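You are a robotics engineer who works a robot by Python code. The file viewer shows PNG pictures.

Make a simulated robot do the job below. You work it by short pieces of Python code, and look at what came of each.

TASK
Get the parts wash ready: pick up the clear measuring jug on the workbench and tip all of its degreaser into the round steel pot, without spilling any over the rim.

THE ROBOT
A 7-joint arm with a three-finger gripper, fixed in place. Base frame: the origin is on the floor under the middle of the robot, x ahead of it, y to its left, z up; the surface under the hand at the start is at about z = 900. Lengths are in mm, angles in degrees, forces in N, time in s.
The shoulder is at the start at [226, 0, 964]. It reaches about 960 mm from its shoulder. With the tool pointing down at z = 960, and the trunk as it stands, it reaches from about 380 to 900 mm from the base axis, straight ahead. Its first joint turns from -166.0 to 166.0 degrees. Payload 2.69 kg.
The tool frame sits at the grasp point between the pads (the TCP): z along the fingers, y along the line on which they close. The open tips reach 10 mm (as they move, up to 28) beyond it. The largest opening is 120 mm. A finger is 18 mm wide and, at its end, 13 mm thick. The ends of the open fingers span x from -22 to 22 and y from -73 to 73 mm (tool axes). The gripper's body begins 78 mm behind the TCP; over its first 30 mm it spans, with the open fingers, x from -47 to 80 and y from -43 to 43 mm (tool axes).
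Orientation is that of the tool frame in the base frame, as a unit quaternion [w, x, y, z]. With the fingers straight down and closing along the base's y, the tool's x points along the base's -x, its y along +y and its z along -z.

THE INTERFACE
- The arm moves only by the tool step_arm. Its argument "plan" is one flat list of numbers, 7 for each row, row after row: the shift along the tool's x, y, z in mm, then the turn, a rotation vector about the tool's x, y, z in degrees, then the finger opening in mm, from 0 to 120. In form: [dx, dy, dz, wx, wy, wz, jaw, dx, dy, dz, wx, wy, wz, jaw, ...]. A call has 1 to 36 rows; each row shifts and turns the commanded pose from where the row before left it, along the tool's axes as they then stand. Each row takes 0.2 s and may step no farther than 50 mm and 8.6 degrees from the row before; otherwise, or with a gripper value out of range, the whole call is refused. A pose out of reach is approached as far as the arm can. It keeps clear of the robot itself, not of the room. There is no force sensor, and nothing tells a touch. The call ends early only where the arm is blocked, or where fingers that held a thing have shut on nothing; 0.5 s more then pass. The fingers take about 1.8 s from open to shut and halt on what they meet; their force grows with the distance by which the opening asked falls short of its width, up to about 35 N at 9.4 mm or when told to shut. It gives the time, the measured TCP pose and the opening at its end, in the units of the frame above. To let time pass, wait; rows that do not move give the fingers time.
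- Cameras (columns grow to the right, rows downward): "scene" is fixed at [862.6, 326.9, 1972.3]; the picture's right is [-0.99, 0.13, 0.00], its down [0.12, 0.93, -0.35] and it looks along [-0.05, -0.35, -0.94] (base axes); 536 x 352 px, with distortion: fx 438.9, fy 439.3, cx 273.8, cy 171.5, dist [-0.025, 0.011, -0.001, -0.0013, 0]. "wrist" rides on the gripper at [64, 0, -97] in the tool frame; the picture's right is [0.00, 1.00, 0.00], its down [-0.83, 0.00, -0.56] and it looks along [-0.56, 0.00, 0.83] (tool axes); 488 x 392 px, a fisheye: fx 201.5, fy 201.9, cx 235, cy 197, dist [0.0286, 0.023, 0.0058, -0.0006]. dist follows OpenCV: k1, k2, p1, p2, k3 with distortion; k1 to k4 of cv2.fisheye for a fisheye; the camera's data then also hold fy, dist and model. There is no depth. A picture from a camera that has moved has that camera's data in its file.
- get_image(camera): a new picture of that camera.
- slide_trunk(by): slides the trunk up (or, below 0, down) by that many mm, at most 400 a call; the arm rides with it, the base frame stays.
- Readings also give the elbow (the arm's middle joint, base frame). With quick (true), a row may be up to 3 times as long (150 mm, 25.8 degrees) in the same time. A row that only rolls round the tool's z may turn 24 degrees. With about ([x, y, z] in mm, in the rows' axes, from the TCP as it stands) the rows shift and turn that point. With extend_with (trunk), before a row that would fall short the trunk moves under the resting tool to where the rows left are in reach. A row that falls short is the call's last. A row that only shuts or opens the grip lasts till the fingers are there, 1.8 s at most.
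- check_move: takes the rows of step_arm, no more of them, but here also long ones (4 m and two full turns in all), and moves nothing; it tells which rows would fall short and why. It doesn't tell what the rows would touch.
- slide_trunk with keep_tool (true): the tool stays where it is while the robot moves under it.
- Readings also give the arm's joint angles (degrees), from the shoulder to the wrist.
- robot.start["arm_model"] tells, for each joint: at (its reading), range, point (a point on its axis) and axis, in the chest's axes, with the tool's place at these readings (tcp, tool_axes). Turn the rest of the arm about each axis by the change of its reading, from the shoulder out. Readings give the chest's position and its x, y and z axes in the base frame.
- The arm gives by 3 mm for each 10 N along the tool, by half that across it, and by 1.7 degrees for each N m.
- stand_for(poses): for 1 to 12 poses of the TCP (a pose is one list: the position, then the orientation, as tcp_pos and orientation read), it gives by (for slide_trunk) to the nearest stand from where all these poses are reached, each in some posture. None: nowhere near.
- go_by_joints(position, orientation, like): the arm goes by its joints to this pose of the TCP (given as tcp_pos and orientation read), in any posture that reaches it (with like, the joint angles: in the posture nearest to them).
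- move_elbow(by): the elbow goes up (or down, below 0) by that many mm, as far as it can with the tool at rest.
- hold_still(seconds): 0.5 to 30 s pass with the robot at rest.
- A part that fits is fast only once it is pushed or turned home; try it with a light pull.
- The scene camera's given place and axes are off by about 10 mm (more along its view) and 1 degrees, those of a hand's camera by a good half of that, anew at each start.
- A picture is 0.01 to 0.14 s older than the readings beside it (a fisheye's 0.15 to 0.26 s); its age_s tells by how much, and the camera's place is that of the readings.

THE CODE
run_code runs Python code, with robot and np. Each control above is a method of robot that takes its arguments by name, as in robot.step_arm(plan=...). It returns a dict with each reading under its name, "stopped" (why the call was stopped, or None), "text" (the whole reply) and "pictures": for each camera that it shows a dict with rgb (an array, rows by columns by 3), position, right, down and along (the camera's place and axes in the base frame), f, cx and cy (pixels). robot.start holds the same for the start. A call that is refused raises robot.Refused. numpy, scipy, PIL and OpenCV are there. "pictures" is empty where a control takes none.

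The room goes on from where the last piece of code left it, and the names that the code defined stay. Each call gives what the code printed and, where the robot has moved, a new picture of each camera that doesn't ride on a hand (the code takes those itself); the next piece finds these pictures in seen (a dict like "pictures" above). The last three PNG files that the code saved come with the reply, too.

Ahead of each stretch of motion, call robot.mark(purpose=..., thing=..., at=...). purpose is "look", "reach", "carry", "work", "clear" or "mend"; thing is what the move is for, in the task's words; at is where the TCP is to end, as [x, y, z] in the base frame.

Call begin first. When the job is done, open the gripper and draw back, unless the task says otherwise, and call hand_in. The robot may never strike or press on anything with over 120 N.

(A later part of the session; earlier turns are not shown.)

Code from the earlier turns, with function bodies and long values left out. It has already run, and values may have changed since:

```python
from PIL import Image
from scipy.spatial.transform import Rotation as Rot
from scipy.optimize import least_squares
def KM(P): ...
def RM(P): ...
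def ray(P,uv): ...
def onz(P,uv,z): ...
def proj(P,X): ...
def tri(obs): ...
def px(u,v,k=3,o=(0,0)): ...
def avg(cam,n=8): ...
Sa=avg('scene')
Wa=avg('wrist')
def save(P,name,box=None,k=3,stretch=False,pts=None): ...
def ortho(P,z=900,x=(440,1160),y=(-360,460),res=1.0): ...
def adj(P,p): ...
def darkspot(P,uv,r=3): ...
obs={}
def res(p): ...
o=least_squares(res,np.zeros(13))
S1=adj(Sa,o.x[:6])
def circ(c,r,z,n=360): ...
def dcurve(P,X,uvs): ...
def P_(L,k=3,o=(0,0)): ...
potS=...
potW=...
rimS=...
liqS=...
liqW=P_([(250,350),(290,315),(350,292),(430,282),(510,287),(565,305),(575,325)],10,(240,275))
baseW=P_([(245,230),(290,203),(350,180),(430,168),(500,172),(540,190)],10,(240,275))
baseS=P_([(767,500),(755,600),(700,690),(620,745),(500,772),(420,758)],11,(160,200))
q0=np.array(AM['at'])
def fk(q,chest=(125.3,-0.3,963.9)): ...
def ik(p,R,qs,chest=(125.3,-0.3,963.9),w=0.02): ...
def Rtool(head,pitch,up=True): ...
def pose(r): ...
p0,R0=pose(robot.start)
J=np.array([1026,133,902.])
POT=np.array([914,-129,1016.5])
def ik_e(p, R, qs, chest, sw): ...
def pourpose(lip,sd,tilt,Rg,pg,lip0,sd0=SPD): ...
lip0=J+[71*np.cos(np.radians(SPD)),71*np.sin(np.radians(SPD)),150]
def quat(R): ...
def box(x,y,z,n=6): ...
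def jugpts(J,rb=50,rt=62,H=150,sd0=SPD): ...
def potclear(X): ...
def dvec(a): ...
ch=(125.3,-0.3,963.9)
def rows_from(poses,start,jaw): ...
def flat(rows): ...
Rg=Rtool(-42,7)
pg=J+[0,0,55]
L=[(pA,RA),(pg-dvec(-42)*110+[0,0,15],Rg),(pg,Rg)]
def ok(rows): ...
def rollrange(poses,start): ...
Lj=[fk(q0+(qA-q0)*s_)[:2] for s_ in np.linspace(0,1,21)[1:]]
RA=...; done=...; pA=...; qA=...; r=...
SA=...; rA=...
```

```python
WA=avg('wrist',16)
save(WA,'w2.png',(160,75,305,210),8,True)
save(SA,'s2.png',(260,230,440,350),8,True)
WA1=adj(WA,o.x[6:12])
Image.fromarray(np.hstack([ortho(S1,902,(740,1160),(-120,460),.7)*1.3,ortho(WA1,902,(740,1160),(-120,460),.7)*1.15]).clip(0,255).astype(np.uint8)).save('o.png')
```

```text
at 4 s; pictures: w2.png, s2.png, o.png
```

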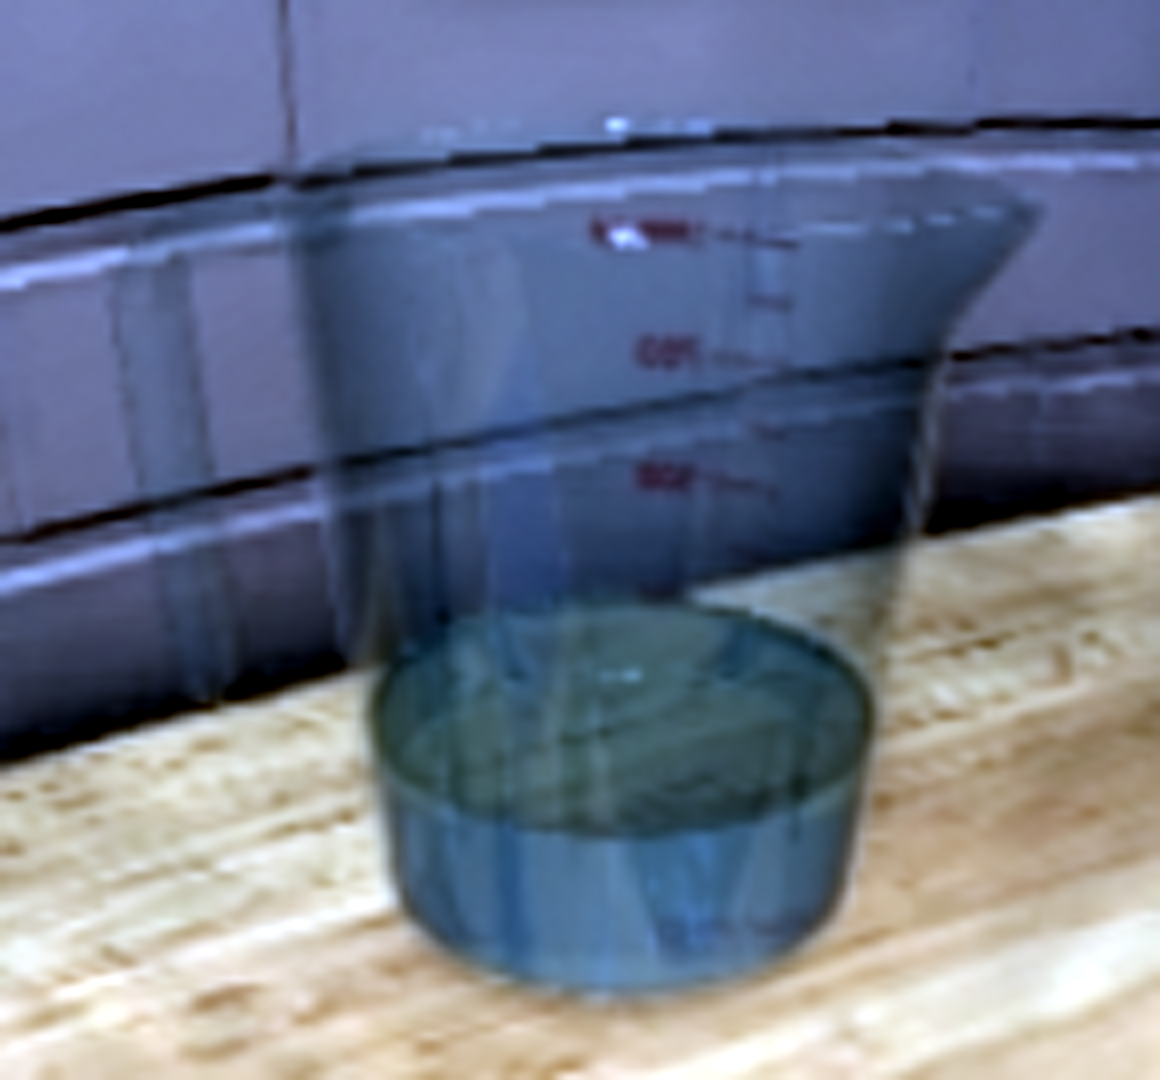

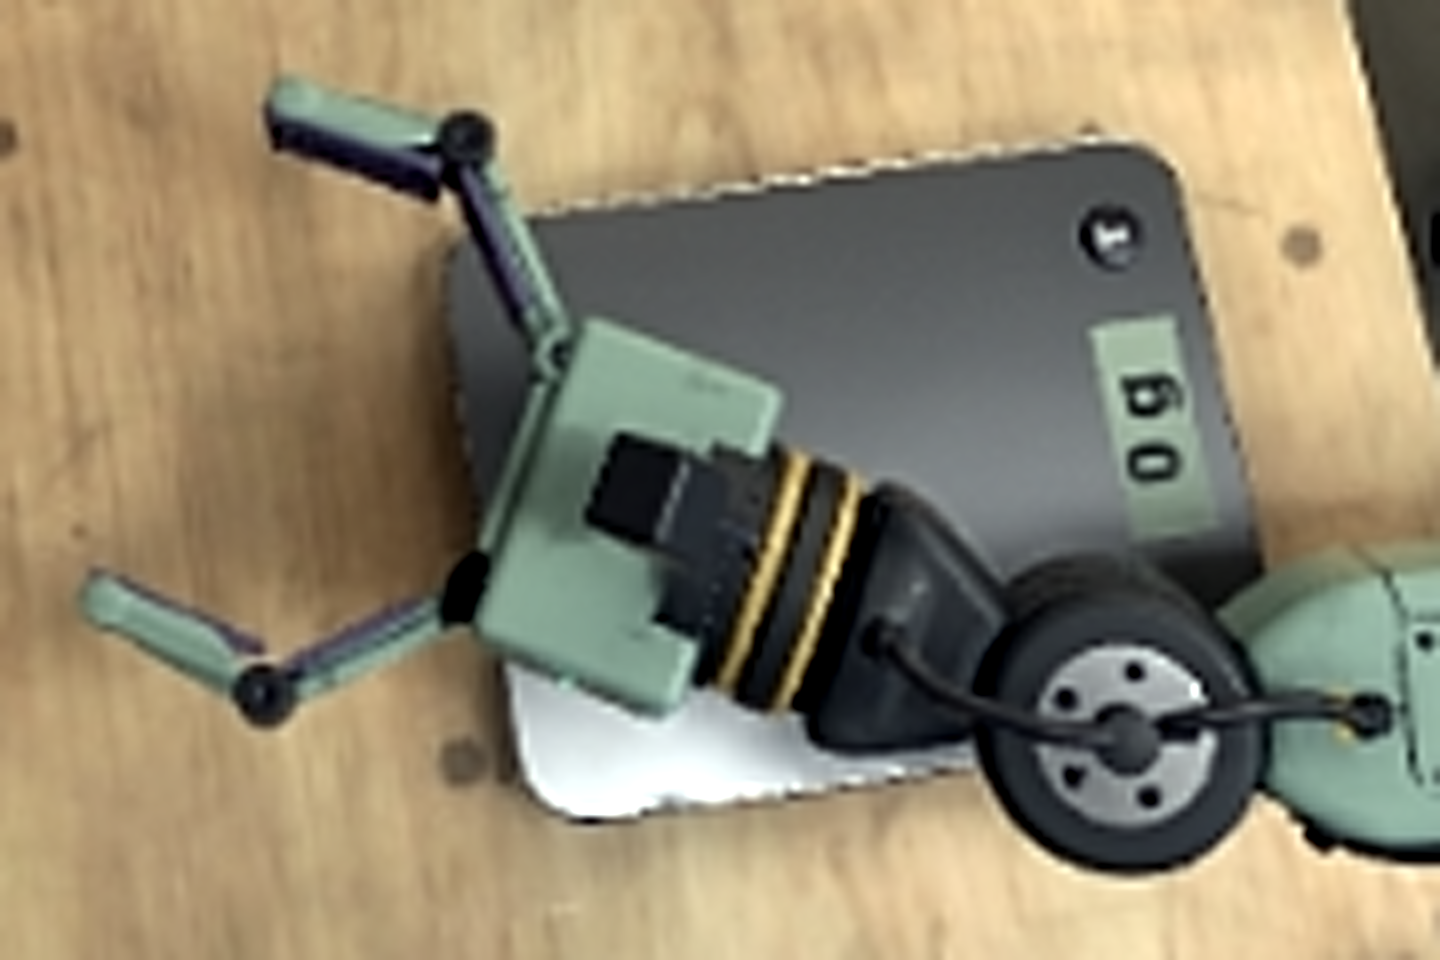

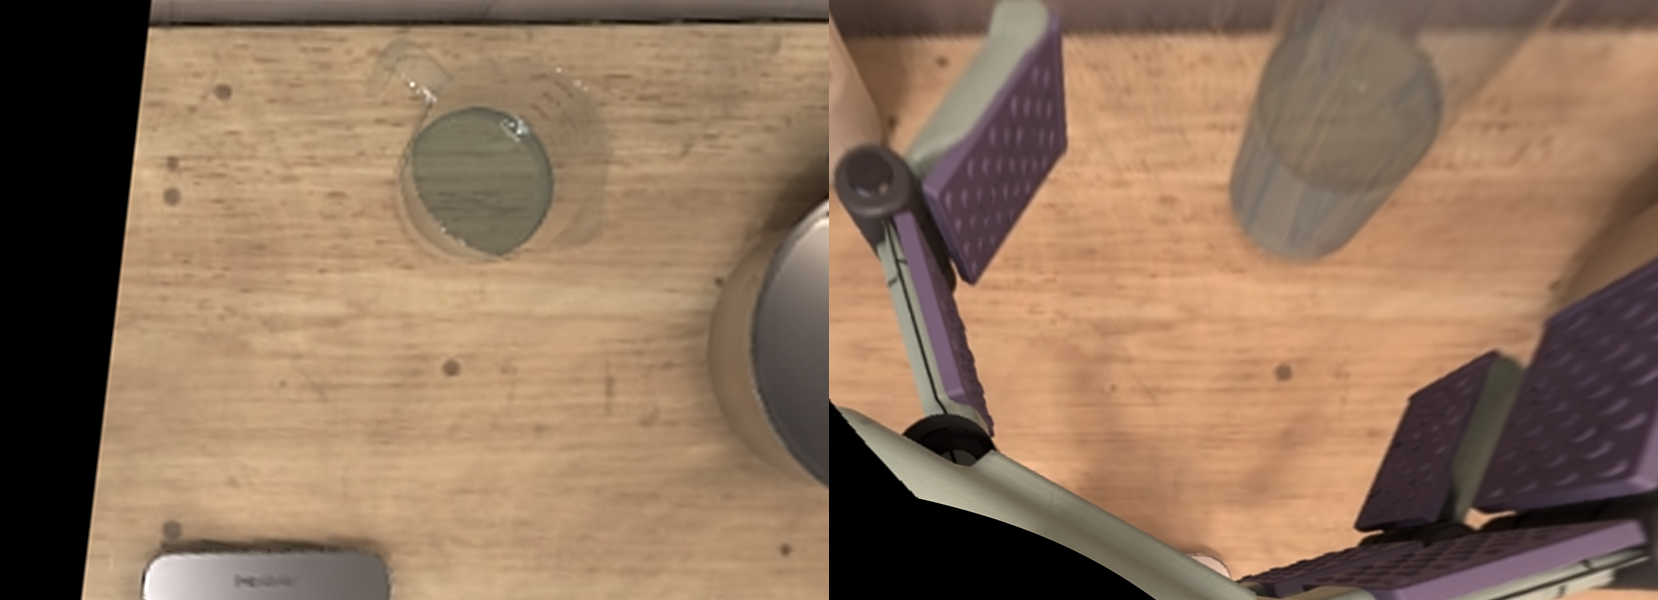

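```python
pAm,RAm=pose(rA)
def ort2w(u,v): return np.array([1160-v*.7,460-u*.7,902])
feat={n:[('S',a),('W',b)] for n,(a,b) in obs.items()}
feat['dot5'].append(('A',px(829,697)))
feat['d7']=[('S',darkspot(Sa,proj(S1,ort2w(283,384))[0],2)),('A',darkspot(WA,px(580,830)))]
feat['d8']=[('S',darkspot(Sa,proj(S1,ort2w(222,92))[0],2))]
free={'sock_bl':[('S',px(415,703)),('A',px(631,171))],'sock_br':[('S',px(410,505)),('A',px(829,174))],'sock_tr':[('S',px(368,456)),('A',px(833,55))],
      'screwL':[('S',px(397,672)),('A',px(649,100))]}
del feat['d8']; del free['screwL']
CAM={'S':Sa,'W':Wa,'A':WA}
o8=(160,75)
liqA=P_([(370,715),(385,668),(430,635),(700,603),(780,625),(850,670),(875,720),(850,770),(790,805),(700,830),(610,838),(520,830),(440,803),(390,765)],8,o8)
baseA=P_([(400,905),(440,950),(520,990),(610,1002),(700,994),(780,962),(835,915)],8,o8)
rimA=P_([(440,133),(520,127),(620,123),(700,126),(290,190),(350,155)],8,o8)
sideA=P_([(288,240),(305,350),(325,520),(345,660),(385,840),(946,370),(925,520),(893,650),(868,830)],8,o8)
potA=P_([(1010,338),(1030,328),(1090,331),(1160,346),(1240,376),(1300,414),(1334,452),(1315,463),(1260,453),(1190,432),(1110,402),(1045,369)])
def conedist(P,uvs,c,zt,rb,sl):
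    out=[]
    for d in ray(P,uvs):
        t=np.linspace(20,800,1561); X=P['position']+t[:,None]*d
        e=np.hypot(X[:,0]-c[0],X[:,1]-c[1])-(rb+sl*(X[:,2]-zt)); i=e.argmin(); out.append(e[i]/t[i]*P['f'])
    return np.array(out)
def cams(p): return {k:adj(v,p[:6] if k=='S' else p[6:12]) for k,v in CAM.items()}
def res(p,verbose=False):
    C=cams(p);z=900+p[12];r={}
    for n,L in feat.items():
        X=onz(C[L[-1][0]],L[-1][1],z)
        r[n]=np.concatenate([(proj(C[k],X)[0]-uv)/0.5 for k,uv in L[:-1]])
    for n,L in free.items():
        X,_=tri([(C[k],uv) for k,uv in L]); r[n]=np.concatenate([(proj(C[k],X)[0]-uv)/0.7 for k,uv in L])
        if verbose: print(n,X)
    c=p[13:15];rb,sl,H,hl,rl=p[15:20]
    r['liq']=np.r_[dcurve(C['S'],circ(c,rl,z+hl),liqS),dcurve(C['W'],circ(c,rl,z+hl),liqW),dcurve(C['A'],circ(c,rl,z+hl),liqA)]/.5
    r['base']=np.r_[dcurve(C['S'],circ(c,rb,z),baseS),dcurve(C['W'],circ(c,rb,z),baseW),dcurve(C['A'],circ(c,rb,z),baseA)]/1
    r['rim']=np.r_[dcurve(C['S'],circ(c,rb+sl*H,z+H),rimS),dcurve(C['A'],circ(c,rb+sl*H,z+H),rimA)]/.7
    r['side']=conedist(C['A'],sideA,c,z,rb,sl)/.6
    X=circ(p[20:22],p[22],p[23]); r['pot']=np.r_[dcurve(C['S'],X,potS),dcurve(C['W'],X,potW),dcurve(C['A'],X,potA)]/1
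    # wrist-joint cap and finger midpoint seen by the scene camera
    r['hand']=(proj(C['S'],pAm+RAm@[17,0,-35])[0]-px((466+266)/2,(137+693)/2,8,(260,230)))/1.5
    r['prior']=np.r_[p[:3]/[10,10,15],p[3:6]/1,p[6:9]/[5,5,8],p[9:12]/.6,p[12]/5]
    for fn in extra: r.update(fn(p,C))
    if verbose:
        for k,v in r.items(): print(k,v)
    return np.concatenate(list(r.values()))
extra=[]
x0=np.r_[o.x,1026,133,50,.075,150,42,51.5,914,-129,106,1016]
o2=least_squares(res,x0,x_scale=np.r_[np.ones(16),.01,np.ones(7)],diff_step=None);print(np.round(o2.x,3).tolist());res(o2.x,True)
C=cams(o2.x)
def intool(P,uv,xt,p,R):
    d=ray(P,uv)@R; c=R.T@(P['position']-p); return c+d*((xt-c[0])/d[:,0])[:,None]
print('two',intool(C['S'],P_([(266,112),(432,150),(466,137),(280,75),(590,318),(478,628)],8,(260,230)),22,pAm,RAm))
print('one',intool(C['S'],P_([(100,568),(265,645),(266,693),(78,605)],8,(260,230)),9,pAm,RAm))
print('cam',intool(C['S'],P_([(620,432),(585,520)],8,(260,230)),75,pAm,RAm))
for uv,xt in (((1040,467),22),((1020,545),4),((1008,583),-4),((988,648),-22),((403,528),9),((425,600),-9),((1215,612),22),((1160,708),4),((1090,818),-22),((258,684),9),((315,770),-9)):
    print(uv,intool(C['A'],P_([uv]),xt,pAm,RAm))
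```

```text
[-14.963, 8.488, 16.72, -0.973, -0.956, -0.431, 0.855, 0.425, 11.083, -0.324, -0.857, -0.238, -1.87, 1026.518, 130.863, 49.288, 0.07, 143.731, 38.707, 50.645, 915.72, -127.623, 104.974, 1011.394]
sock_bl [1136.2  124.  1097.8]
sock_br [1136.2  -18.2 1098.5]
sock_tr [1138.1  -20.1 1181.7]
corner [0.1 0.4]
dot1 [-0.7  0. ]
dot2 [0.5 0.9]
dot3 [ 0.4 -0.6]
dot4 [-0.5  0.6]
dot5 [0.9 0.1 0.5 0.6]
dot6 [ 1.1 -0.5]
d7 [1.2 0.1]
sock_bl [-0.4  1.1  1.2 -0.2]
sock_br [ 0.4 -0.6 -0.7  0. ]
sock_tr [-0.2  0.3  0.3 -0. ]
liq [-0.4 -0.5 -1.1 -0.   0.6  0.6  0.6 -0.   0.3  1.1  0.8  0.8  1.  -0.5
 -0.8  0.2  0.5 -0.2 -0.8 -0.3 -0.7 -0.3  0.9  0.4 -0.5 -0.6 -0.8 -0.2
 -0.4 -1.  -0.7  0.   0.6  0.5 -0. ]
base [ 0.4  0.1 -0.2 -0.3  0.6  1.5 -0.1 -0.7 -0.6 -0.5 -0.1  0.  -0.4 -0.6
 -0.3 -0.5 -0.6 -1.  -0.8]
rim [ 0.3  0.2  0.1  1.3  0.8  0.2  1.   0.1 -1.2 -0.7  0.2  0.2  0.4  0.4
  0.6 -0.2 -0.5 -0.4 -0.5 -2.2 -1.1]
side [-0.8 -0.9  0.6  1.3 -0.4  0.1  1.1 -0.7  1.1]
pot [ 0.5  0.5  0.5 -0.  -0.4 -0.1 -0.2  0.4  0.1 -0.1 -0.2 -0.1 -1.5  0.2
  0.1  0.1  0.  -0.8 -1.  -0.  -0.6  0.2  0.2 -1.   0.   0.   0.5  1.3
  1.5  0.2  0.6  0.8  0.2  0.4  0.6  0. ]
hand [-1.6 -1.3]
prior [-1.5  0.8  1.1 -1.  -1.  -0.4  0.2  0.1  1.4 -0.5 -1.4 -0.4 -0.4]
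two [[ 22.   59.7  10. ]
 [ 22.   65.9 -33.2]
 [ 22.   72.2 -40.2]
 [ 22.   70.   10.2]
 [ 22.   40.5 -84.9]
 [ 22.  -40.2 -84.7]]
one [[  9.  -60.9   8.2]
 [  9.  -62.8 -37. ]
 [  9.  -73.3 -41.4]
 [  9.  -71.3  10. ]]
cam [[  75.     9.9 -100.5]
 [  75.   -12.   -99.6]]
(1040, 467) [[22.  54.7 -0.8]]
(1020, 545) [[ 4.  58.   4.2]]
(1008, 583) [[-4.  57.3  3.2]]
(988, 648) [[-22.   58.8   5.3]]
(403, 528) [[  9.  -56.4   0.1]]
(425, 600) [[ -9.  -58.    3.2]]
(1215, 612) [[ 22.   59.4 -42.4]]
(1160, 708) [[  4.   61.7 -40.1]]
(1090, 818) [[-22.   62.3 -39.6]]
(258, 684) [[  9.  -59.9 -41.9]]
(315, 770) [[ -9.  -59.4 -41.1]]
at 4 s; pictures: none, as the robot has not moved
```

```python
tipobs=[((1040,467),(21.5,60,9.5)),((1020,545),(4.5,60,9.5)),((1008,583),(-4.5,60,9.5)),((988,648),(-21.5,60,9.5)),((403,528),(8.5,-60,9.5)),((425,600),(-8.5,-60,9.5))]
def ftips(p,C):
    return {'tips':np.concatenate([(proj(C['A'],pAm+RAm@X)[0]-px(*uv))/1.0 for uv,X in tipobs])}
extra=[ftips]
XS=np.r_[np.ones(16),.01,np.ones(7)]
o2=least_squares(res,o2.x,x_scale=XS);print(np.round(o2.x,3).tolist());res(o2.x,True)
C=cams(o2.x); ZT=900+o2.x[12]; J=np.r_[o2.x[13:15],ZT]
sp,e=tri([(C['S'],px(672,137,11,(160,200))),(C['A'],px(1040,200,8,o8))]);print('spout',sp-J,e,np.degrees(np.arctan2(*(sp-J)[1::-1])))
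hh=onz(C['S'],P_([(200,630),(270,685),(110,730),(180,800)],11,(160,200)),ZT+140)-J;print(hh,[np.degrees(np.arctan2(*(a)[1::-1])) for a in (hh[:2].mean(0),hh[2:].mean(0))])
def onplane(P,uv,c,ang):
    n=dvec(ang+90);d=ray(P,uv);X=P['position']+d*(((c-P['position'])@n)/(d@n))[:,None]-c; return np.c_[X@dvec(ang),X[:,2]]
print(onplane(C['A'],P_([(108,280),(190,270),(130,450),(212,450),(180,690),(238,680),(210,702),(1040,205),(950,335)],8,o8),J,45))
```

```text
[-17.338, 4.799, 12.058, -1.104, -0.885, 0.074, 1.131, -3.612, 11.339, -0.719, -0.933, 0.237, -4.0, 1030.033, 128.426, 49.266, 0.072, 145.507, 40.53, 50.934, 916.387, -131.09, 105.541, 1010.128]
sock_bl [1139.9  120.2 1098.5]
sock_br [1139.1  -23.  1097.8]
sock_tr [1140.8  -25.3 1181.4]
corner [0.7 1.6]
dot1 [0.1 0.7]
dot2 [0.9 0.5]
dot3 [ 0.5 -0.6]
dot4 [-0.3 -0.4]
dot5 [ 0.3 -0.8 -0.7  0.1]
dot6 [ 1.3 -1.3]
d7 [0.6 0.3]
sock_bl [-0.3  1.   1.2 -0.2]
sock_br [ 0.3 -0.4 -0.5  0. ]
sock_tr [-0.3  0.4  0.4 -0. ]
liq [-0.5 -0.6 -1.1 -0.1  0.6  0.7  0.7  0.   0.3  1.2  0.9  0.8  0.9 -0.6
 -0.9  0.1  0.4 -0.3 -0.9 -0.4 -0.5  0.2  1.4  0.7 -1.  -1.1 -1.2 -0.2
 -0.2 -0.9 -0.8 -0.2  0.4  0.3  0.1]
base [ 0.5  0.1 -0.1 -0.3  0.7  1.7 -0.5 -1.2 -1.1 -1.  -0.6 -0.2 -0.1 -0.8
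 -0.8 -1.1 -1.1 -1.4 -0.9]
rim [ 0.2  0.1  0.1  1.4  0.9  0.3  0.8 -0.2 -1.5 -1.  -0.   0.   0.3  0.3
  0.7  0.6  0.2  0.2 -0.  -1.8 -0.1]
side [-1.6 -1.4  0.5  1.6  0.3  0.6  1.4 -0.4  1.2]
pot [ 0.4  0.4  0.4 -0.  -0.4  0.  -0.   0.5  0.3 -0.  -0.2 -0.2 -1.3  0.6
  0.5  0.3  0.1 -0.8 -0.9  0.3 -0.2  0.4  0.3 -1.   0.2 -0.1  0.1  0.7
  0.9 -0.3  0.3  0.6 -0.2 -0.1  0.2 -0.2]
hand [-0.6 -1.4]
prior [-1.7  0.5  0.8 -1.1 -0.9  0.1  0.2 -0.7  1.4 -1.2 -1.6  0.4 -0.8]
tips [ 0.  -1.  -0.4 -0.5 -0.1 -0.4 -0.3 -0.6  0.8 -0.4  0.5 -0.5]
spout [-52.6 -48.1 147.7] [np.float64(0.28683164827661034), np.float64(0.28683164827673213)] -137.5649944787635
[[ 46.2  34.7 140. ]
 [ 33.6  46.8 140. ]
 [ 64.3  51.4 140. ]
 [ 51.8  66.1 140. ]] [np.float64(45.585700174955825), np.float64(45.34870721514687)]
[[107.  123.5]
 [ 87.5 125.5]
 [107.5  86.5]
 [ 87.4  87.4]
 [104.3  29. ]
 [ 88.6  33.4]
 [ 96.8  26.8]
 [-71.5 146.3]
 [-58.4 121.9]]
at 4 s; pictures: none, as the robot has not moved
```

```python
POT=np.r_[o2.x[20:22],o2.x[23]];SPD=223.5
lip0=J+dvec(SPD)*71+[0,0,146]
head=-42;Rg=Rtool(head,7);pg=J+dvec(head)*6+[0,0,57]
L=[(pg-dvec(head)*90+[0,0,10],Rg),(pg,Rg),(pg+[0,0,40],Rg)]
for tilt,bk,lz in ((20,70,95),(45,20,90),(60,0,65),(75,0,45),(90,0,30),(120,0,30)):
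    L.append(pourpose(POT+[20,40,lz]-dvec(222)*bk,222,tilt,Rg,pg,lip0,SPD))
print(ok(rows_from(L,(pAm,RAm),120))[1])
for cz in (963.9,1028):
  for sw in (58,70):
    q=np.array(rA['joint angles']);print(cz,sw)
    for p,R in L:
        q,e=ik_e(p,R,q,(125.3,-.3,cz),sw);print('  ',p,q,fk(q,(125.3,-.3,cz))[2][3])
```

```text
every row is in reach
963.9 58
   [967.6 184.6 963. ] [-56.5 107.1 117.6  58.1 148.2 -47.6 -79.1] [ 444.1  273.2 1053.9]
   [1034.5  124.4  953. ] [-42.6 102.7 119.7  43.3 149.7 -46.8 -83. ] [ 507.4  217.3 1025.8]
   [1034.5  124.4  993. ] [-42.3 105.5 118.7  42.1 151.9 -47.6 -87.6] [ 506.1  213.2 1043.6]
   [1064.9   16.6 1045.9] [-34.4 109.6 117.1  44.4 150.9 -37.1 -70.8] [ 527.3  168.5 1069.4]
   [1039.6   -6.2 1087.7] [-40.  115.2 113.3  58.3 141.7 -28.3 -38.7] [ 500.   188.3 1104.5]
   [1024.2  -20.  1092.5] [-42.7 116.5 111.7  65.4 131.6 -25.1 -13.8] [ 488.4  198.1 1113. ]
   [1018.   -25.6 1101.1] [-43.5 117.  111.2  67.3 125.4 -25.2   6.9] [ 485.   200.5 1115.8]
   [1006.5  -36.  1111.6] [-44.6 117.8 110.2  70.4 119.4 -25.4  27.5] [ 479.1  203.8 1121.3]
   [ 971.1  -67.9 1146.5] [-47.7 121.2 106.4  77.5 111.6 -25.6  63.7] [ 461.2  208.5 1141.6]
963.9 70
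   [967.6 184.6 963. ] [-58.7 101.7 106.5  58.1 163.7 -45.2 -86.5] [ 438.3  285.1 1026.9]
   [1034.5  124.4  953. ] [-44.4  98.6 108.2  43.3 164.8 -45.1 -88.6] [ 504.2  225.9 1007. ]
   [1034.5  124.4  993. ] [-44.  101.5 107.1  42.1 166.8 -46.1 -93.1] [ 503.9  221.9 1025.6]
   [1064.9   16.6 1045.9] [-36.1 105.4 105.5  44.4 167.8 -35.5 -78. ] [ 527.7  178.4 1050.2]
   [1039.6   -6.2 1087.7] [-42.  109.6 102.   58.3 162.3 -25.6 -50.1] [ 502.3  202.4 1077.9]
   [1024.2  -20.  1092.5] [-44.7 110.3 100.8  65.4 153.8 -21.1 -26.9] [ 491.3  214.1 1082.7]
   [1018.   -25.6 1101.1] [-45.4 110.6 100.4  67.3 146.8 -20.6  -5.4] [ 488.1  217.  1084.4]
   [1006.5  -36.  1111.6] [-46.6 111.2  99.6  70.4 139.7 -20.1  16.1] [ 482.7  221.2 1088.4]
   [ 971.1  -67.9 1146.5] [-49.3 113.8  96.3  77.5 130.4 -19.1  53.5] [ 467.5  227.9 1105.6]
1028 58
   [967.6 184.6 963. ] [-55.8 102.  120.   57.9 145.9 -47.4 -72.4] [ 450.6  276.7 1085.7]
   [1034.5  124.4  953. ] [-41.9  97.5 121.4  42.6 146.9 -47.  -76.4] [ 512.6  217.5 1056.6]
   [1034.5  124.4  993. ] [-42.5 100.8 120.3  43.5 148.5 -46.7 -80.3] [ 509.   218.4 1078.1]
   [1064.9   16.6 1045.9] [-35.4 105.4 118.5  47.9 144.6 -35.4 -60.8] [ 529.6  178.2 1107.5]
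   [1039.6   -6.2 1087.7] [-40.8 111.1 115.3  62.  132.3 -27.6 -25.5] [ 504.6  198.5 1143.3]
   [1024.2  -20.  1092.5] [-43.  112.3 114.2  68.6 121.4 -25.6   0.5] [ 494.8  207.2 1151.1]
   [1018.   -25.6 1101.1] [-43.7 112.7 113.8  70.5 115.7 -26.3  20.8] [ 491.8  209.4 1153.8]
   [1006.5  -36.  1111.6] [-44.7 113.6 113.1  73.5 110.3 -27.1  40.8] [ 486.5  212.6 1159.3]
   [ 971.1  -67.9 1146.5] [-47.6 117.  109.7  81.2 103.  -27.9  76.9] [ 469.7  218.1 1180.8]
1028 70
   [967.6 184.6 963. ] [-58.2  96.7 109.1  57.9 161.4 -44.8 -79.6] [ 442.6  287.2 1058.8]
   [1034.5  124.4  953. ] [-43.8  93.6 110.   42.6 161.8 -45.1 -81.8] [ 507.9  225.2 1038.2]
   [1034.5  124.4  993. ] [-44.4  96.8 108.9  43.5 163.6 -44.9 -86. ] [ 505.1  226.7 1059.2]
   [1064.9   16.6 1045.9] [-37.4 101.  107.1  47.9 161.9 -33.2 -68.5] [ 528.2  188.6 1086.2]
   [1039.6   -6.2 1087.7] [-43.  105.3 104.3  62.  152.8 -23.8 -36.8] [ 504.3  213.  1114.3]
   [1024.2  -20.  1092.5] [-45.3 105.9 103.5  68.6 141.9 -20.5 -11. ] [ 494.6  223.4 1118.6]
   [1018.   -25.6 1101.1] [-46.  106.1 103.3  70.5 134.7 -20.7  10.8] [ 491.8  226.2 1120.3]
   [1006.5  -36.  1111.6] [-47.  106.7 102.6  73.5 127.8 -20.8  32.2] [ 486.9  230.2 1124.3]
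   [ 971.1  -67.9 1146.5] [-49.8 109.5  99.8  81.2 118.3 -20.5  70.2] [ 472.4  237.8 1142.3]
at 4 s; pictures: scene
```

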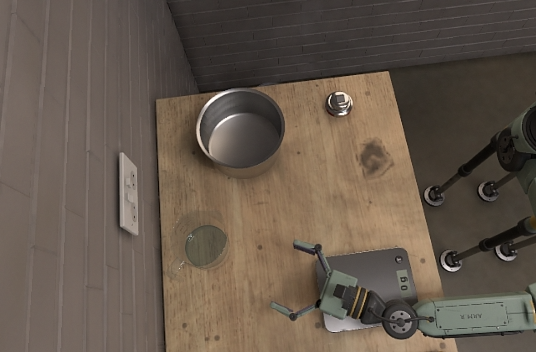

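```python
def ease(n):
    s=np.arange(1,n+1)/n; return s*s*(3-2*s)
def slerp(Ra,Rb,s): return Rot.from_rotvec(Rot.from_matrix(Rb@Ra.T).as_rotvec()*s).as_matrix()@Ra
CMD=[pA.copy(),RA.copy()]
def run(poses,jaw,check=True):
    rows=rows_from(poses,CMD,jaw)
    if check:
        g,t=ok(rows)
        if not g: print(t); return None
    r=robot.step_arm(plan=flat(rows)); CMD[0],CMD[1]=poses[-1]
    p,R=pose(r); print(r['text']); print('err',p-CMD[0],np.degrees(Rot.from_matrix(CMD[1].T@R).as_rotvec()))
    return r
pB=pg-dvec(head)*85+[0,0,10]
c1=pB-dvec(head)*40+[0,0,12]
poses=[((1-s)**2*pA+2*s*(1-s)*c1+s*s*pB,slerp(RA,Rg,s)) for s in ease(8)]
robot.mark(purpose='reach',thing='clear measuring jug',at=pg.tolist())
rB=run(poses,120)
WB=avg('wrist',3);WB=avg('wrist',12);SB=avg('scene');save(WB,'w.png');save(SB,'s.png',(140,170,460,352),5)
```

```text
t: 6.5
tcp_pos: [971.9, 180.1, 964.1]
orientation: [0.237, 0.7, -0.269, 0.618]
opening: 120.3
joint angles: [-56.1, 106.7, 116.8, 57.9, 149.3, -47.0, -79.7]
elbow: [448.6, 271.5, 1051.3]
joints allow a turn about the tool's z of: [250.0, -100.0]
trunk travel left (down, up): [-541.0, 72.0]
chest position: [125.3, -0.4, 963.9]
chest axes: [[1.0, 0.0, 0.0], [0.0, 1.0, 0.0001], [0.0, -0.0001, 1.0]]
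err [ 0.6 -1.2  1.1] [-0.  -0.1  0. ]
at 6 s; pictures: scene, w.png, s.png
```

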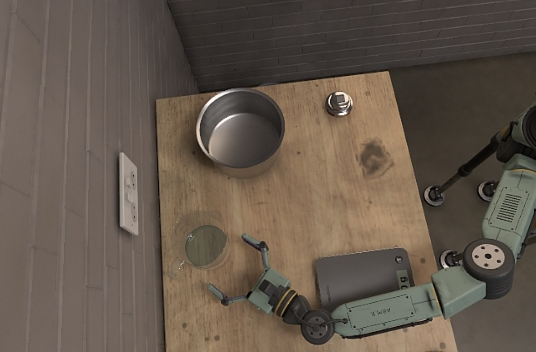

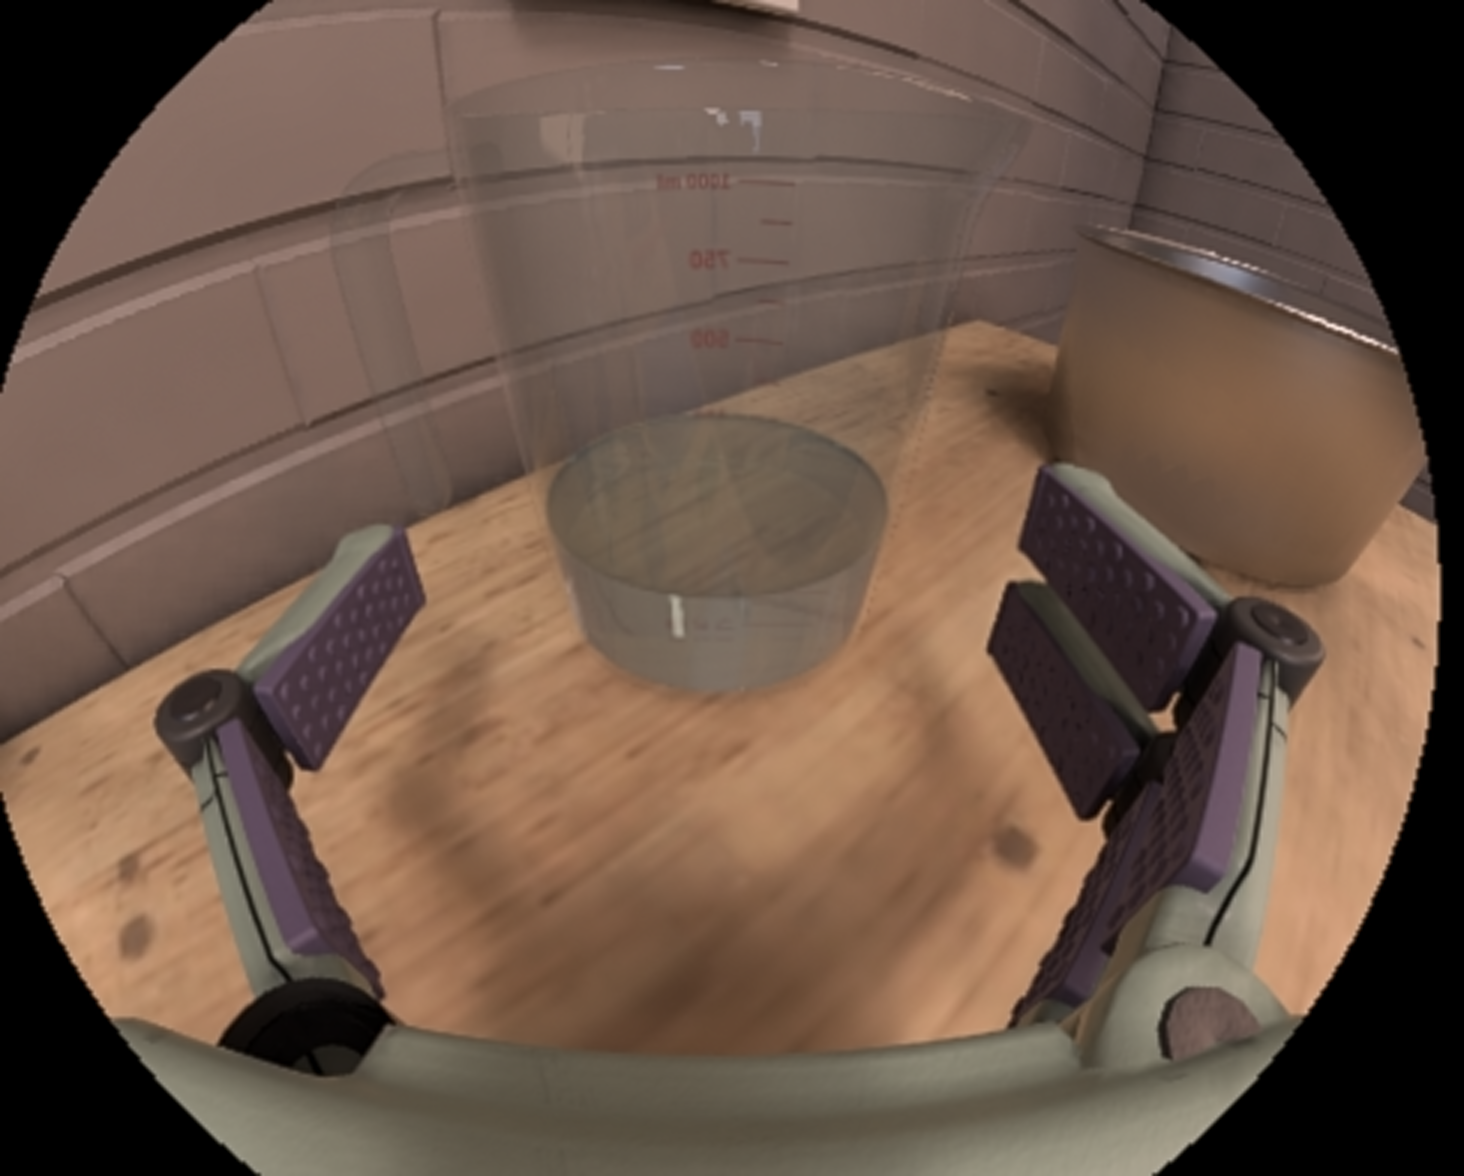

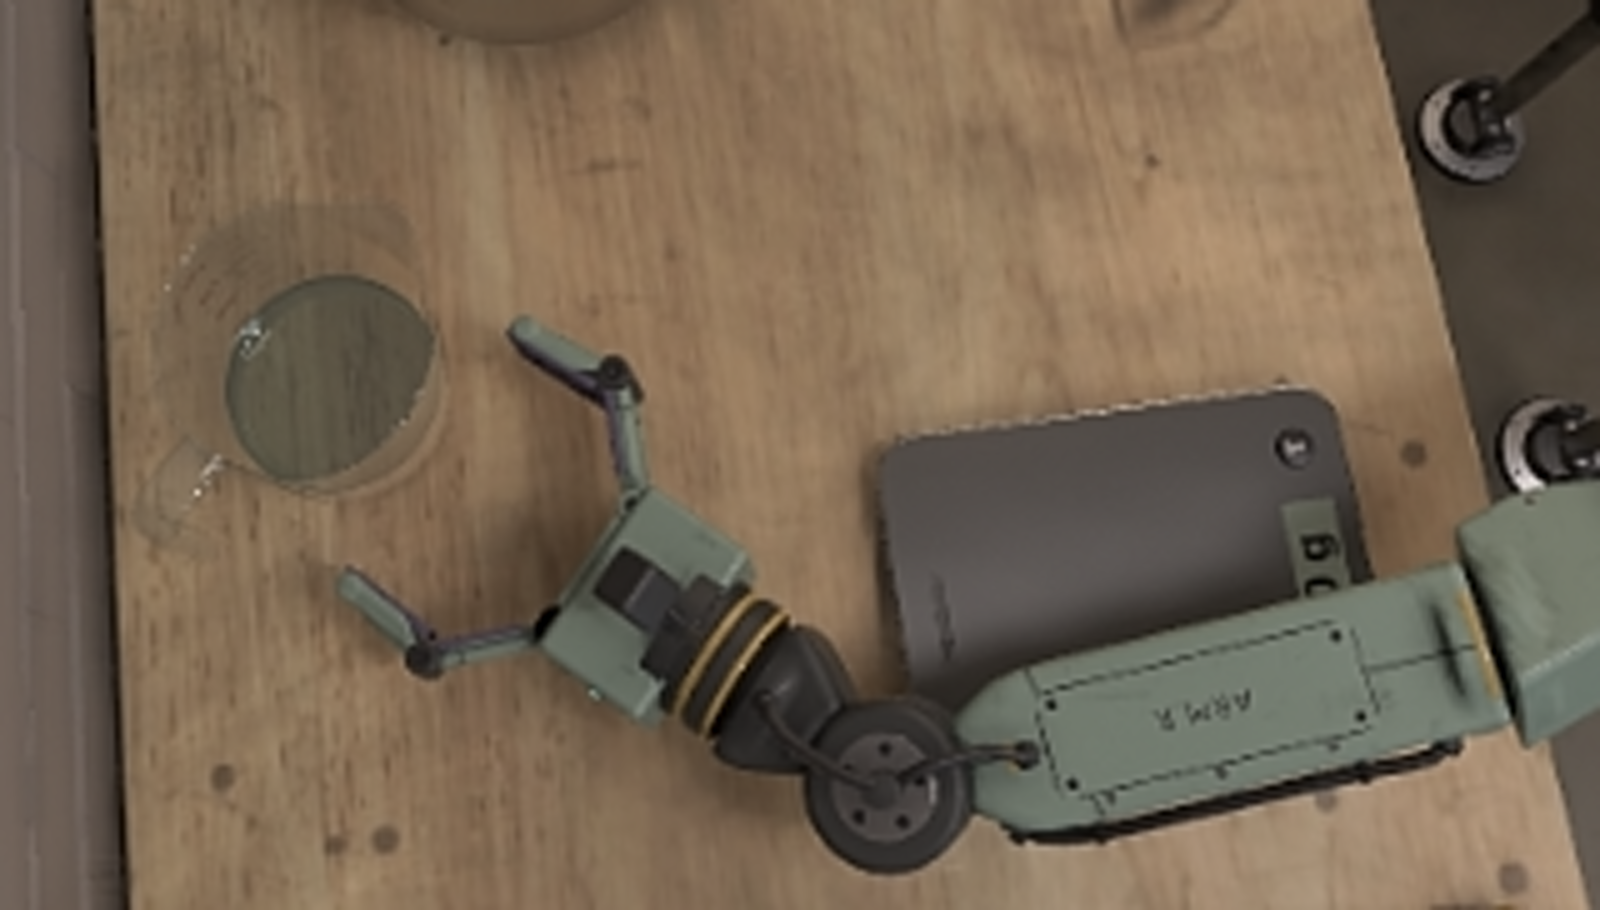

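```python
pBm,RBm=pose(rB);CAM['B']=WB
o5=(140,170)
feat['dot5'].append(('B',px(1015,847)))
feat['d8']=[('S',px(223,778,5,o5)),('B',px(31,755))]
feat['d9']=[('S',px(335,845,5,o5)),('B',px(129,866))]
feat['d10']=[('S',px(385,839,5,o5)),('B',px(136,936))]
feat['bc']=[('B',px(980,320)),('S',px(469,299))]
liqB=P_([(548,505),(560,470),(600,435),(660,416),(720,413),(790,423),(850,450),(880,480),(888,510),(870,550),(820,582),(760,595),(700,597),(640,587),(590,564),(558,535)])
baseB=P_([(585,640),(620,670),(670,689),(720,694),(780,685),(830,660)])
rimB=P_([(670,67),(770,63),(560,72),(480,92),(445,112),(860,71),(600,111),(700,109)])
sideB=P_([(450,160),(478,290),(505,410),(530,500),(965,270),(938,370),(905,490),(868,610)])
potB=P_([(1075,231),(1110,228),(1170,243),(1250,269),(1340,325),(1390,349)])
def fB(p,C):
    z=900+p[12];c=p[13:15];rb,sl,H,hl,rl=p[15:20];B=C['B']
    return {'liqB':dcurve(B,circ(c,rl,z+hl),liqB)/.6,'baseB':dcurve(B,circ(c,rb,z),baseB)/1.2,'rimB':dcurve(B,circ(c,rb+sl*H,z+H),rimB)/1,'sideB':conedist(B,sideB,c,z,rb,sl)/1.2,
     'handB':(proj(C['S'],pBm+RBm@[17,0,-40])[0]-px((617+424)/2,(372+660)/2,5,o5))/0.7,
     'hand':(proj(C['S'],pAm+RAm@[17,0,-40])[0]-px((466+266)/2,(137+693)/2,8,(260,230)))/0.7}
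extra=[ftips,fB]
o3=least_squares(res,o2.x,x_scale=XS,loss='soft_l1',f_scale=2);print(np.round(o3.x,3).tolist());res(o3.x,True)
C=cams(o3.x); ZT=900+o3.x[12]; J=np.r_[o3.x[13:15],ZT]
print('jug in tool',RBm.T@(J+[0,0,57]-pBm))
print(onplane(C['B'],P_([(330,230),(388,225),(360,340),(412,340),(450,490),(430,512),(1030,122),(975,215)]),J,45))
rb,sl,H,hl,rl=o3.x[15:20]
save(C['B'],'w.png',None,3,True,[(np.vstack([circ(J,rb,ZT,90),circ(J,rb+sl*H,ZT+H,120),circ(J,rl,ZT+hl,90),circ(o3.x[20:22],o3.x[22],o3.x[23],120)]),(255,0,0))])
```

```text
[-13.868, -4.453, 12.46, -1.585, -0.818, 0.637, -0.856, -2.141, 10.443, -0.424, -0.247, 0.698, 0.691, 1026.486, 126.958, 49.478, 0.072, 144.05, 38.784, 50.712, 910.452, -130.672, 105.174, 1010.895]
sock_bl [1136.7  117.  1099.9]
sock_br [1134.1  -26.  1099.7]
sock_tr [1135.7  -28.6 1183.4]
corner [-0.7  2.6]
dot1 [-0.2  1.3]
dot2 [ 0.6 -1.4]
dot3 [ 2.9 -0.4]
dot4 [-0.7 -2.1]
dot5 [-0.6 -0.  -0.7  1.9 -0.6 -3.5]
dot6 [2.5 0.7]
d7 [1.5 0.3]
d8 [-19.   73.2]
d9 [-0.1 -2.3]
d10 [ 0.4 -2.1]
bc [-1.  -0.2]
sock_bl [-0.5  1.6  1.8 -0.3]
sock_br [ 0.1 -0.1 -0.2  0. ]
sock_tr [-0.6  0.9  1.  -0.1]
liq [-0.  -0.3 -1.1 -0.2  0.4  0.4  0.4 -0.1  0.3  1.2  1.1  1.2  1.4 -0.
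 -1.3  0.4  0.9  0.3 -0.1  1.   1.   0.9  1.  -0.  -2.1 -2.4 -2.7 -1.1
  0.2  0.2  0.8  1.6  2.3  2.2  1.7]
base [ 0.2  0.  -0.1 -0.1  0.9  1.9 -0.6 -0.8 -0.5 -0.2  0.3  0.8  0.4  0.3
  0.5  0.2  0.  -0.7 -1. ]
rim [ 0.   0.1  0.1  1.4  1.   0.5  0.5 -0.6 -1.9 -1.5 -0.6 -0.4 -0.1  0.1
  0.5 -1.1 -1.5 -1.4 -1.7 -1.7 -1.9]
side [-0.9 -0.7  1.1  2.   0.6 -0.4  0.4 -1.5  0.2]
pot [ 0.6  0.7  0.6  0.1 -0.3  0.1 -0.   0.4 -0.  -0.3 -0.4 -0.1 -2.4  0.6
  0.6  0.3  0.1 -0.8 -0.5  0.2 -0.8 -0.5 -1.  -2.5  0.4  0.3  0.6  1.1
  1.3  0.   0.5  0.7 -0.1 -0.1  0.1 -0.4]
hand [ 0.4 -1.2]
prior [-1.4 -0.4  0.8 -1.6 -0.8  0.6 -0.2 -0.4  1.3 -0.7 -0.4  1.2  0.1]
tips [-0.8 -2.9 -0.9 -2.6 -0.5 -2.6 -0.5 -2.8  1.9 -1.1  1.5 -1.1]
liqB [-1.4  0.   2.1  1.8  0.6  0.2 -0.1  0.2  0.1  0.2  0.3 -0.8 -1.  -1.3
 -2.5 -2.3]
baseB [-1.  -1.5 -1.7 -1.8 -1.6 -1. ]
rimB [ 1.1 -0.2 -0.9 -0.2  1.  -0.4  0.5  0.3]
sideB [0.2 0.5 1.4 1.4 1.4 0.9 0.9 1. ]
handB [-0.5 -0.5]
jug in tool [ 3.1  3.  76.3]
[[103.8 122.2]
 [ 85.5 120.5]
 [102.8  89.6]
 [ 85.5  87.6]
 [ 85.6  37.2]
 [ 95.6  28.8]
 [-73.6 145.1]
 [-62.9 120.4]]
at 6 s; pictures: w.png
```

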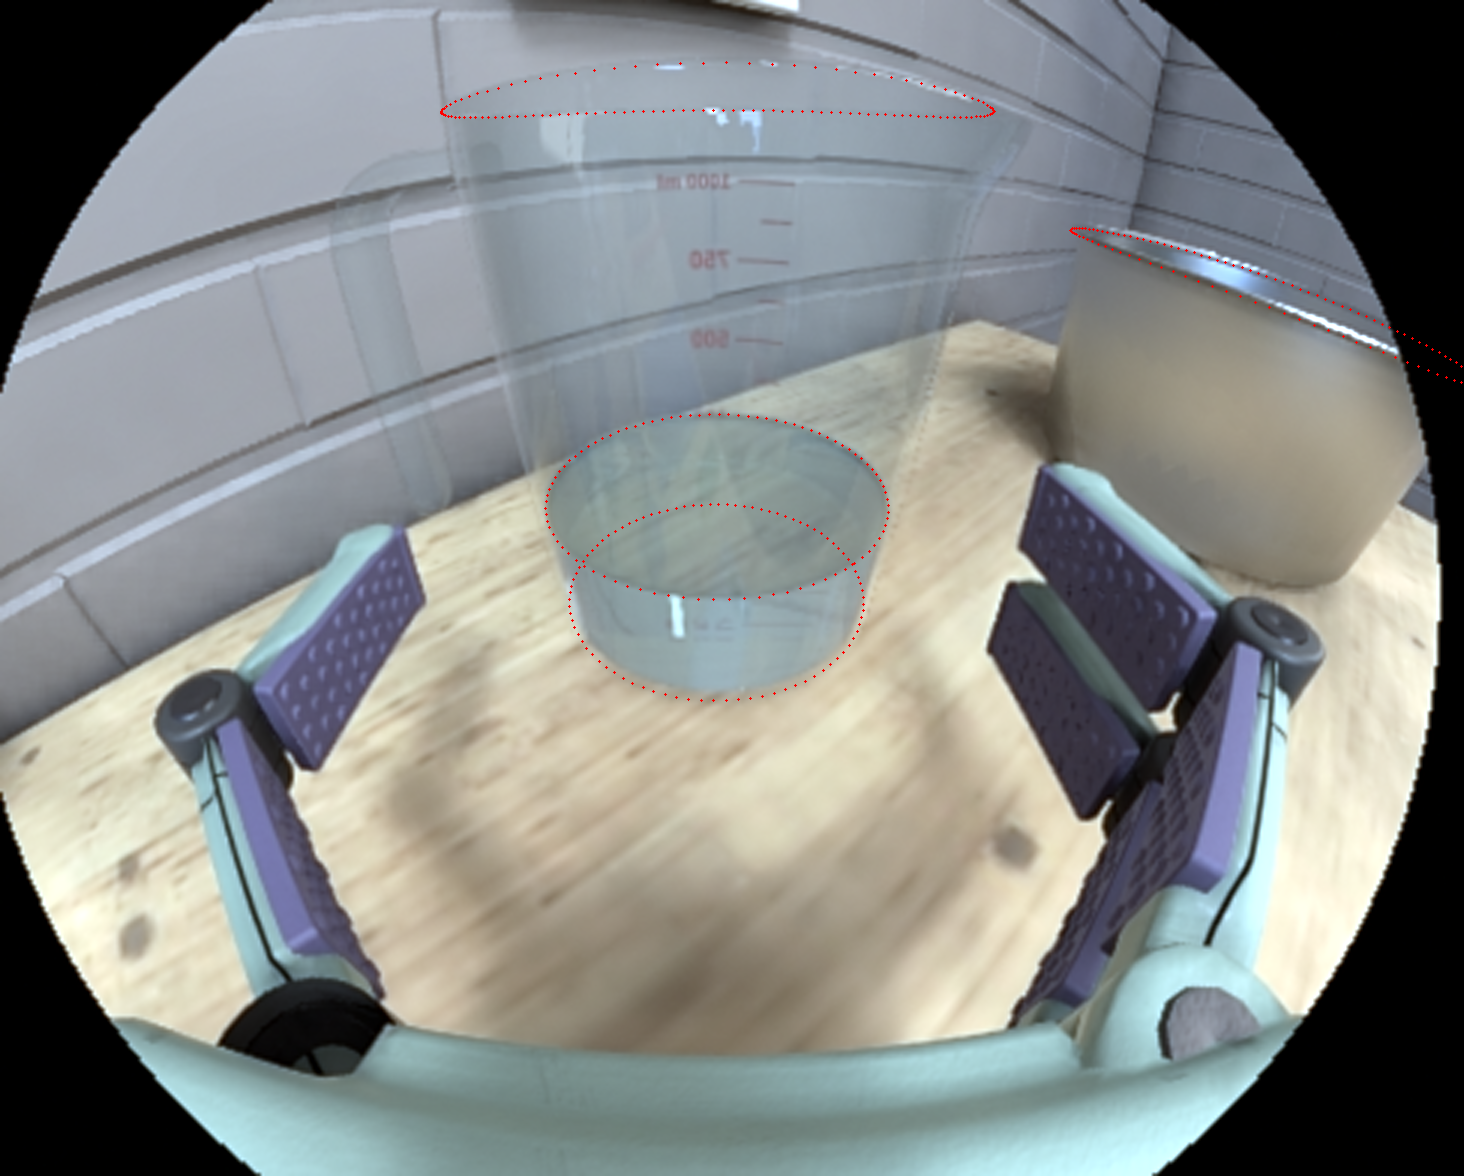

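```python
feat.pop('d8',None)
def cams(p):
    C={k:adj(v,p[:6] if k=='S' else p[6:12]) for k,v in CAM.items()}
    C['A0']=C['A']
    for i,k in enumerate('WA'): C[k]=adj(C[k],p[24+6*i:30+6*i])
    return C
def ftips(p,C):
    return {'tips':np.concatenate([(proj(C['A0'],pAm+RAm@X)[0]-px(*uv))/1.0 for uv,X in tipobs]),'noise':p[24:36]/np.tile([1.2,1.2,1.2,.25,.25,.25],2)}
extra=[ftips,fB]
o4=least_squares(res,np.r_[o3.x,np.zeros(12)],x_scale=np.r_[XS,np.ones(12)],loss='soft_l1',f_scale=2);print(np.round(o4.x,2).tolist());res(o4.x,True)
C=cams(o4.x); ZT=900+o4.x[12]; J=np.r_[o4.x[13:15],ZT]
print('jug in tool',RBm.T@(J+[0,0,57]-pBm), Rg.T@(J+[0,0,57]-pB))
```

```text
[-12.48, 4.95, 13.76, -0.94, -1.07, 0.18, 0.42, -3.48, 11.4, -0.62, -0.62, 0.13, 0.09, 1027.43, 125.96, 48.74, 0.08, 144.62, 39.82, 50.54, 913.83, -132.13, 105.26, 1013.89, -0.33, 3.08, -1.98, 0.06, -0.39, 0.12, 1.28, -1.08, -0.26, 0.18, 0.2, 0.12]
sock_bl [1136.8  118.  1101. ]
sock_br [1135.6  -24.7 1101.3]
sock_tr [1137.2  -26.7 1184.5]
corner [0.3 1.2]
dot1 [-0.4  0.5]
dot2 [0.5 0.5]
dot3 [ 0.3 -0.4]
dot4 [-0.4 -0.2]
dot5 [-0.2  0.   0.   0.6 -0.9 -0.7]
dot6 [ 1.5 -0.9]
d7 [0.5 0.4]
d9 [-0.  -0.5]
d10 [ 0.4 -0.3]
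bc [ 0.1 -0.5]
sock_bl [-0.3  0.9  1.1 -0.2]
sock_br [ 0.4 -0.6 -0.7  0. ]
sock_tr [-0.2  0.3  0.3 -0. ]
liq [-0.  -0.2 -0.8  0.2  0.7  0.7  0.6 -0.   0.3  1.2  1.   1.   1.3 -0.2
 -0.8  0.2  0.4 -0.3 -0.9 -0.4 -0.6  0.1  1.3  0.7 -0.5 -0.7 -0.8 -0.1
 -0.3 -1.  -0.7 -0.   0.6  0.5  0.2]
base [ 0.5  0.1 -0.1 -0.2  0.8  1.9 -0.3 -1.  -0.9 -0.8 -0.4 -0.1 -0.1 -0.6
 -0.6 -0.8 -0.9 -1.2 -0.7]
rim [-0.2 -0.3 -0.4  0.8  0.4 -0.2  0.5 -0.5 -1.6 -1.1 -0.1 -0.   0.2  0.2
  0.4  0.1 -0.3 -0.2 -0.3 -2.6 -0.8]
side [-1.7 -1.5  0.4  1.4  0.2 -0.3  0.8 -0.7  1.3]
pot [ 0.5  0.5  0.5 -0.  -0.5 -0.2 -0.2  0.4  0.2 -0.  -0.2 -0.1 -1.7  0.3
  0.3  0.2  0.1 -0.8 -1.   0.1 -0.5  0.2  0.1 -1.2 -0.  -0.   0.4  1.1
  1.4  0.1  0.6  0.7  0.1  0.2  0.4 -0.1]
hand [1.  0.3]
prior [-1.2  0.5  0.9 -0.9 -1.1  0.2  0.1 -0.7  1.4 -1.  -1.   0.2  0. ]
tips [ 0.1 -0.6 -0.4 -0.1 -0.2 -0.1 -0.5 -0.3  0.7 -0.5  0.3 -0.5]
noise [-0.3  2.6 -1.6  0.2 -1.6  0.5  1.1 -0.9 -0.2  0.7  0.8  0.5]
liqB [-0.7 -0.2  1.4  0.9 -0.3 -0.6 -0.8 -0.4 -0.2  0.4  1.   0.1  0.1  0.
 -1.1 -1. ]
baseB [-0.2 -0.9 -1.3 -1.5 -1.3 -0.6]
rimB [ 1.  -0.4 -0.9 -0.1  0.4 -0.6  0.1  0. ]
sideB [0.6 1.1 2.1 2.2 0.8 0.6 1.  1.4]
handB [-0.1  0.5]
jug in tool [ 2.7  3.1 77.8] [ 3.7  3.6 78.8]
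at 6 s; pictures: none, as the robot has not moved
```

```python
POT=np.r_[o4.x[20:22],o4.x[23]]
pg=J+dvec(head)*8+[0,0,55]
c1=pg-dvec(head)*60+[0,0,1]
poses=[((1-s)**2*pB+2*s*(1-s)*c1+s*s*pg,Rg) for s in ease(7)]
robot.mark(purpose='reach',thing='clear measuring jug',at=pg.tolist())
rC=run(poses,120)
WC=robot.get_image(camera='wrist')['pictures']['wrist'];save(WC,'w0.png',None,2)
if rC and not rC['stopped'] and np.linalg.norm(pose(rC)[0]-pg)<3.5:
    rD=run([(pg,Rg)]*2,92)
WD=avg('wrist',3);WD=avg('wrist',8);SD=avg('scene');save(WD,'w.png');save(SD,'s.png',(140,170,360,352),6)
```

```text
t: 8.4
tcp_pos: [1033.8, 120.8, 954.7]
orientation: [0.237, 0.699, -0.269, 0.618]
opening: 120.3
joint angles: [-42.6, 104.2, 122.0, 45.1, 146.2, -46.4, -81.4]
elbow: [504.4, 216.5, 1033.4]
joints allow a turn about the tool's z of: [260.0, -100.0]
trunk travel left (down, up): [-541.0, 72.0]
chest position: [125.2, -0.3, 964.0]
chest axes: [[1.0, 0.0, 0.0001], [0.0, 1.0, 0.0], [-0.0001, 0.0, 1.0]]
err [ 0.4  0.2 -0.4] [-0.  -0.1  0.1]
t: 9.3
tcp_pos: [1033.5, 120.6, 955.1]
orientation: [0.236, 0.7, -0.268, 0.619]
opening: 115.6
joint angles: [-42.7, 104.2, 122.0, 45.3, 146.2, -46.3, -81.4]
elbow: [506.3, 220.9, 1034.4]
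joints allow a turn about the tool's z of: [260.0, -100.0]
trunk travel left (down, up): [-541.0, 72.0]
chest position: [125.2, -0.4, 964.1]
chest axes: [[1.0, 0.0, 0.0001], [0.0, 1.0, 0.0001], [-0.0001, -0.0001, 1.0]]
err [ 0.1 -0.   0. ] [ 0.2 -0.1  0.1]
at 9 s; pictures: scene, w0.png, w.png, s.png
```

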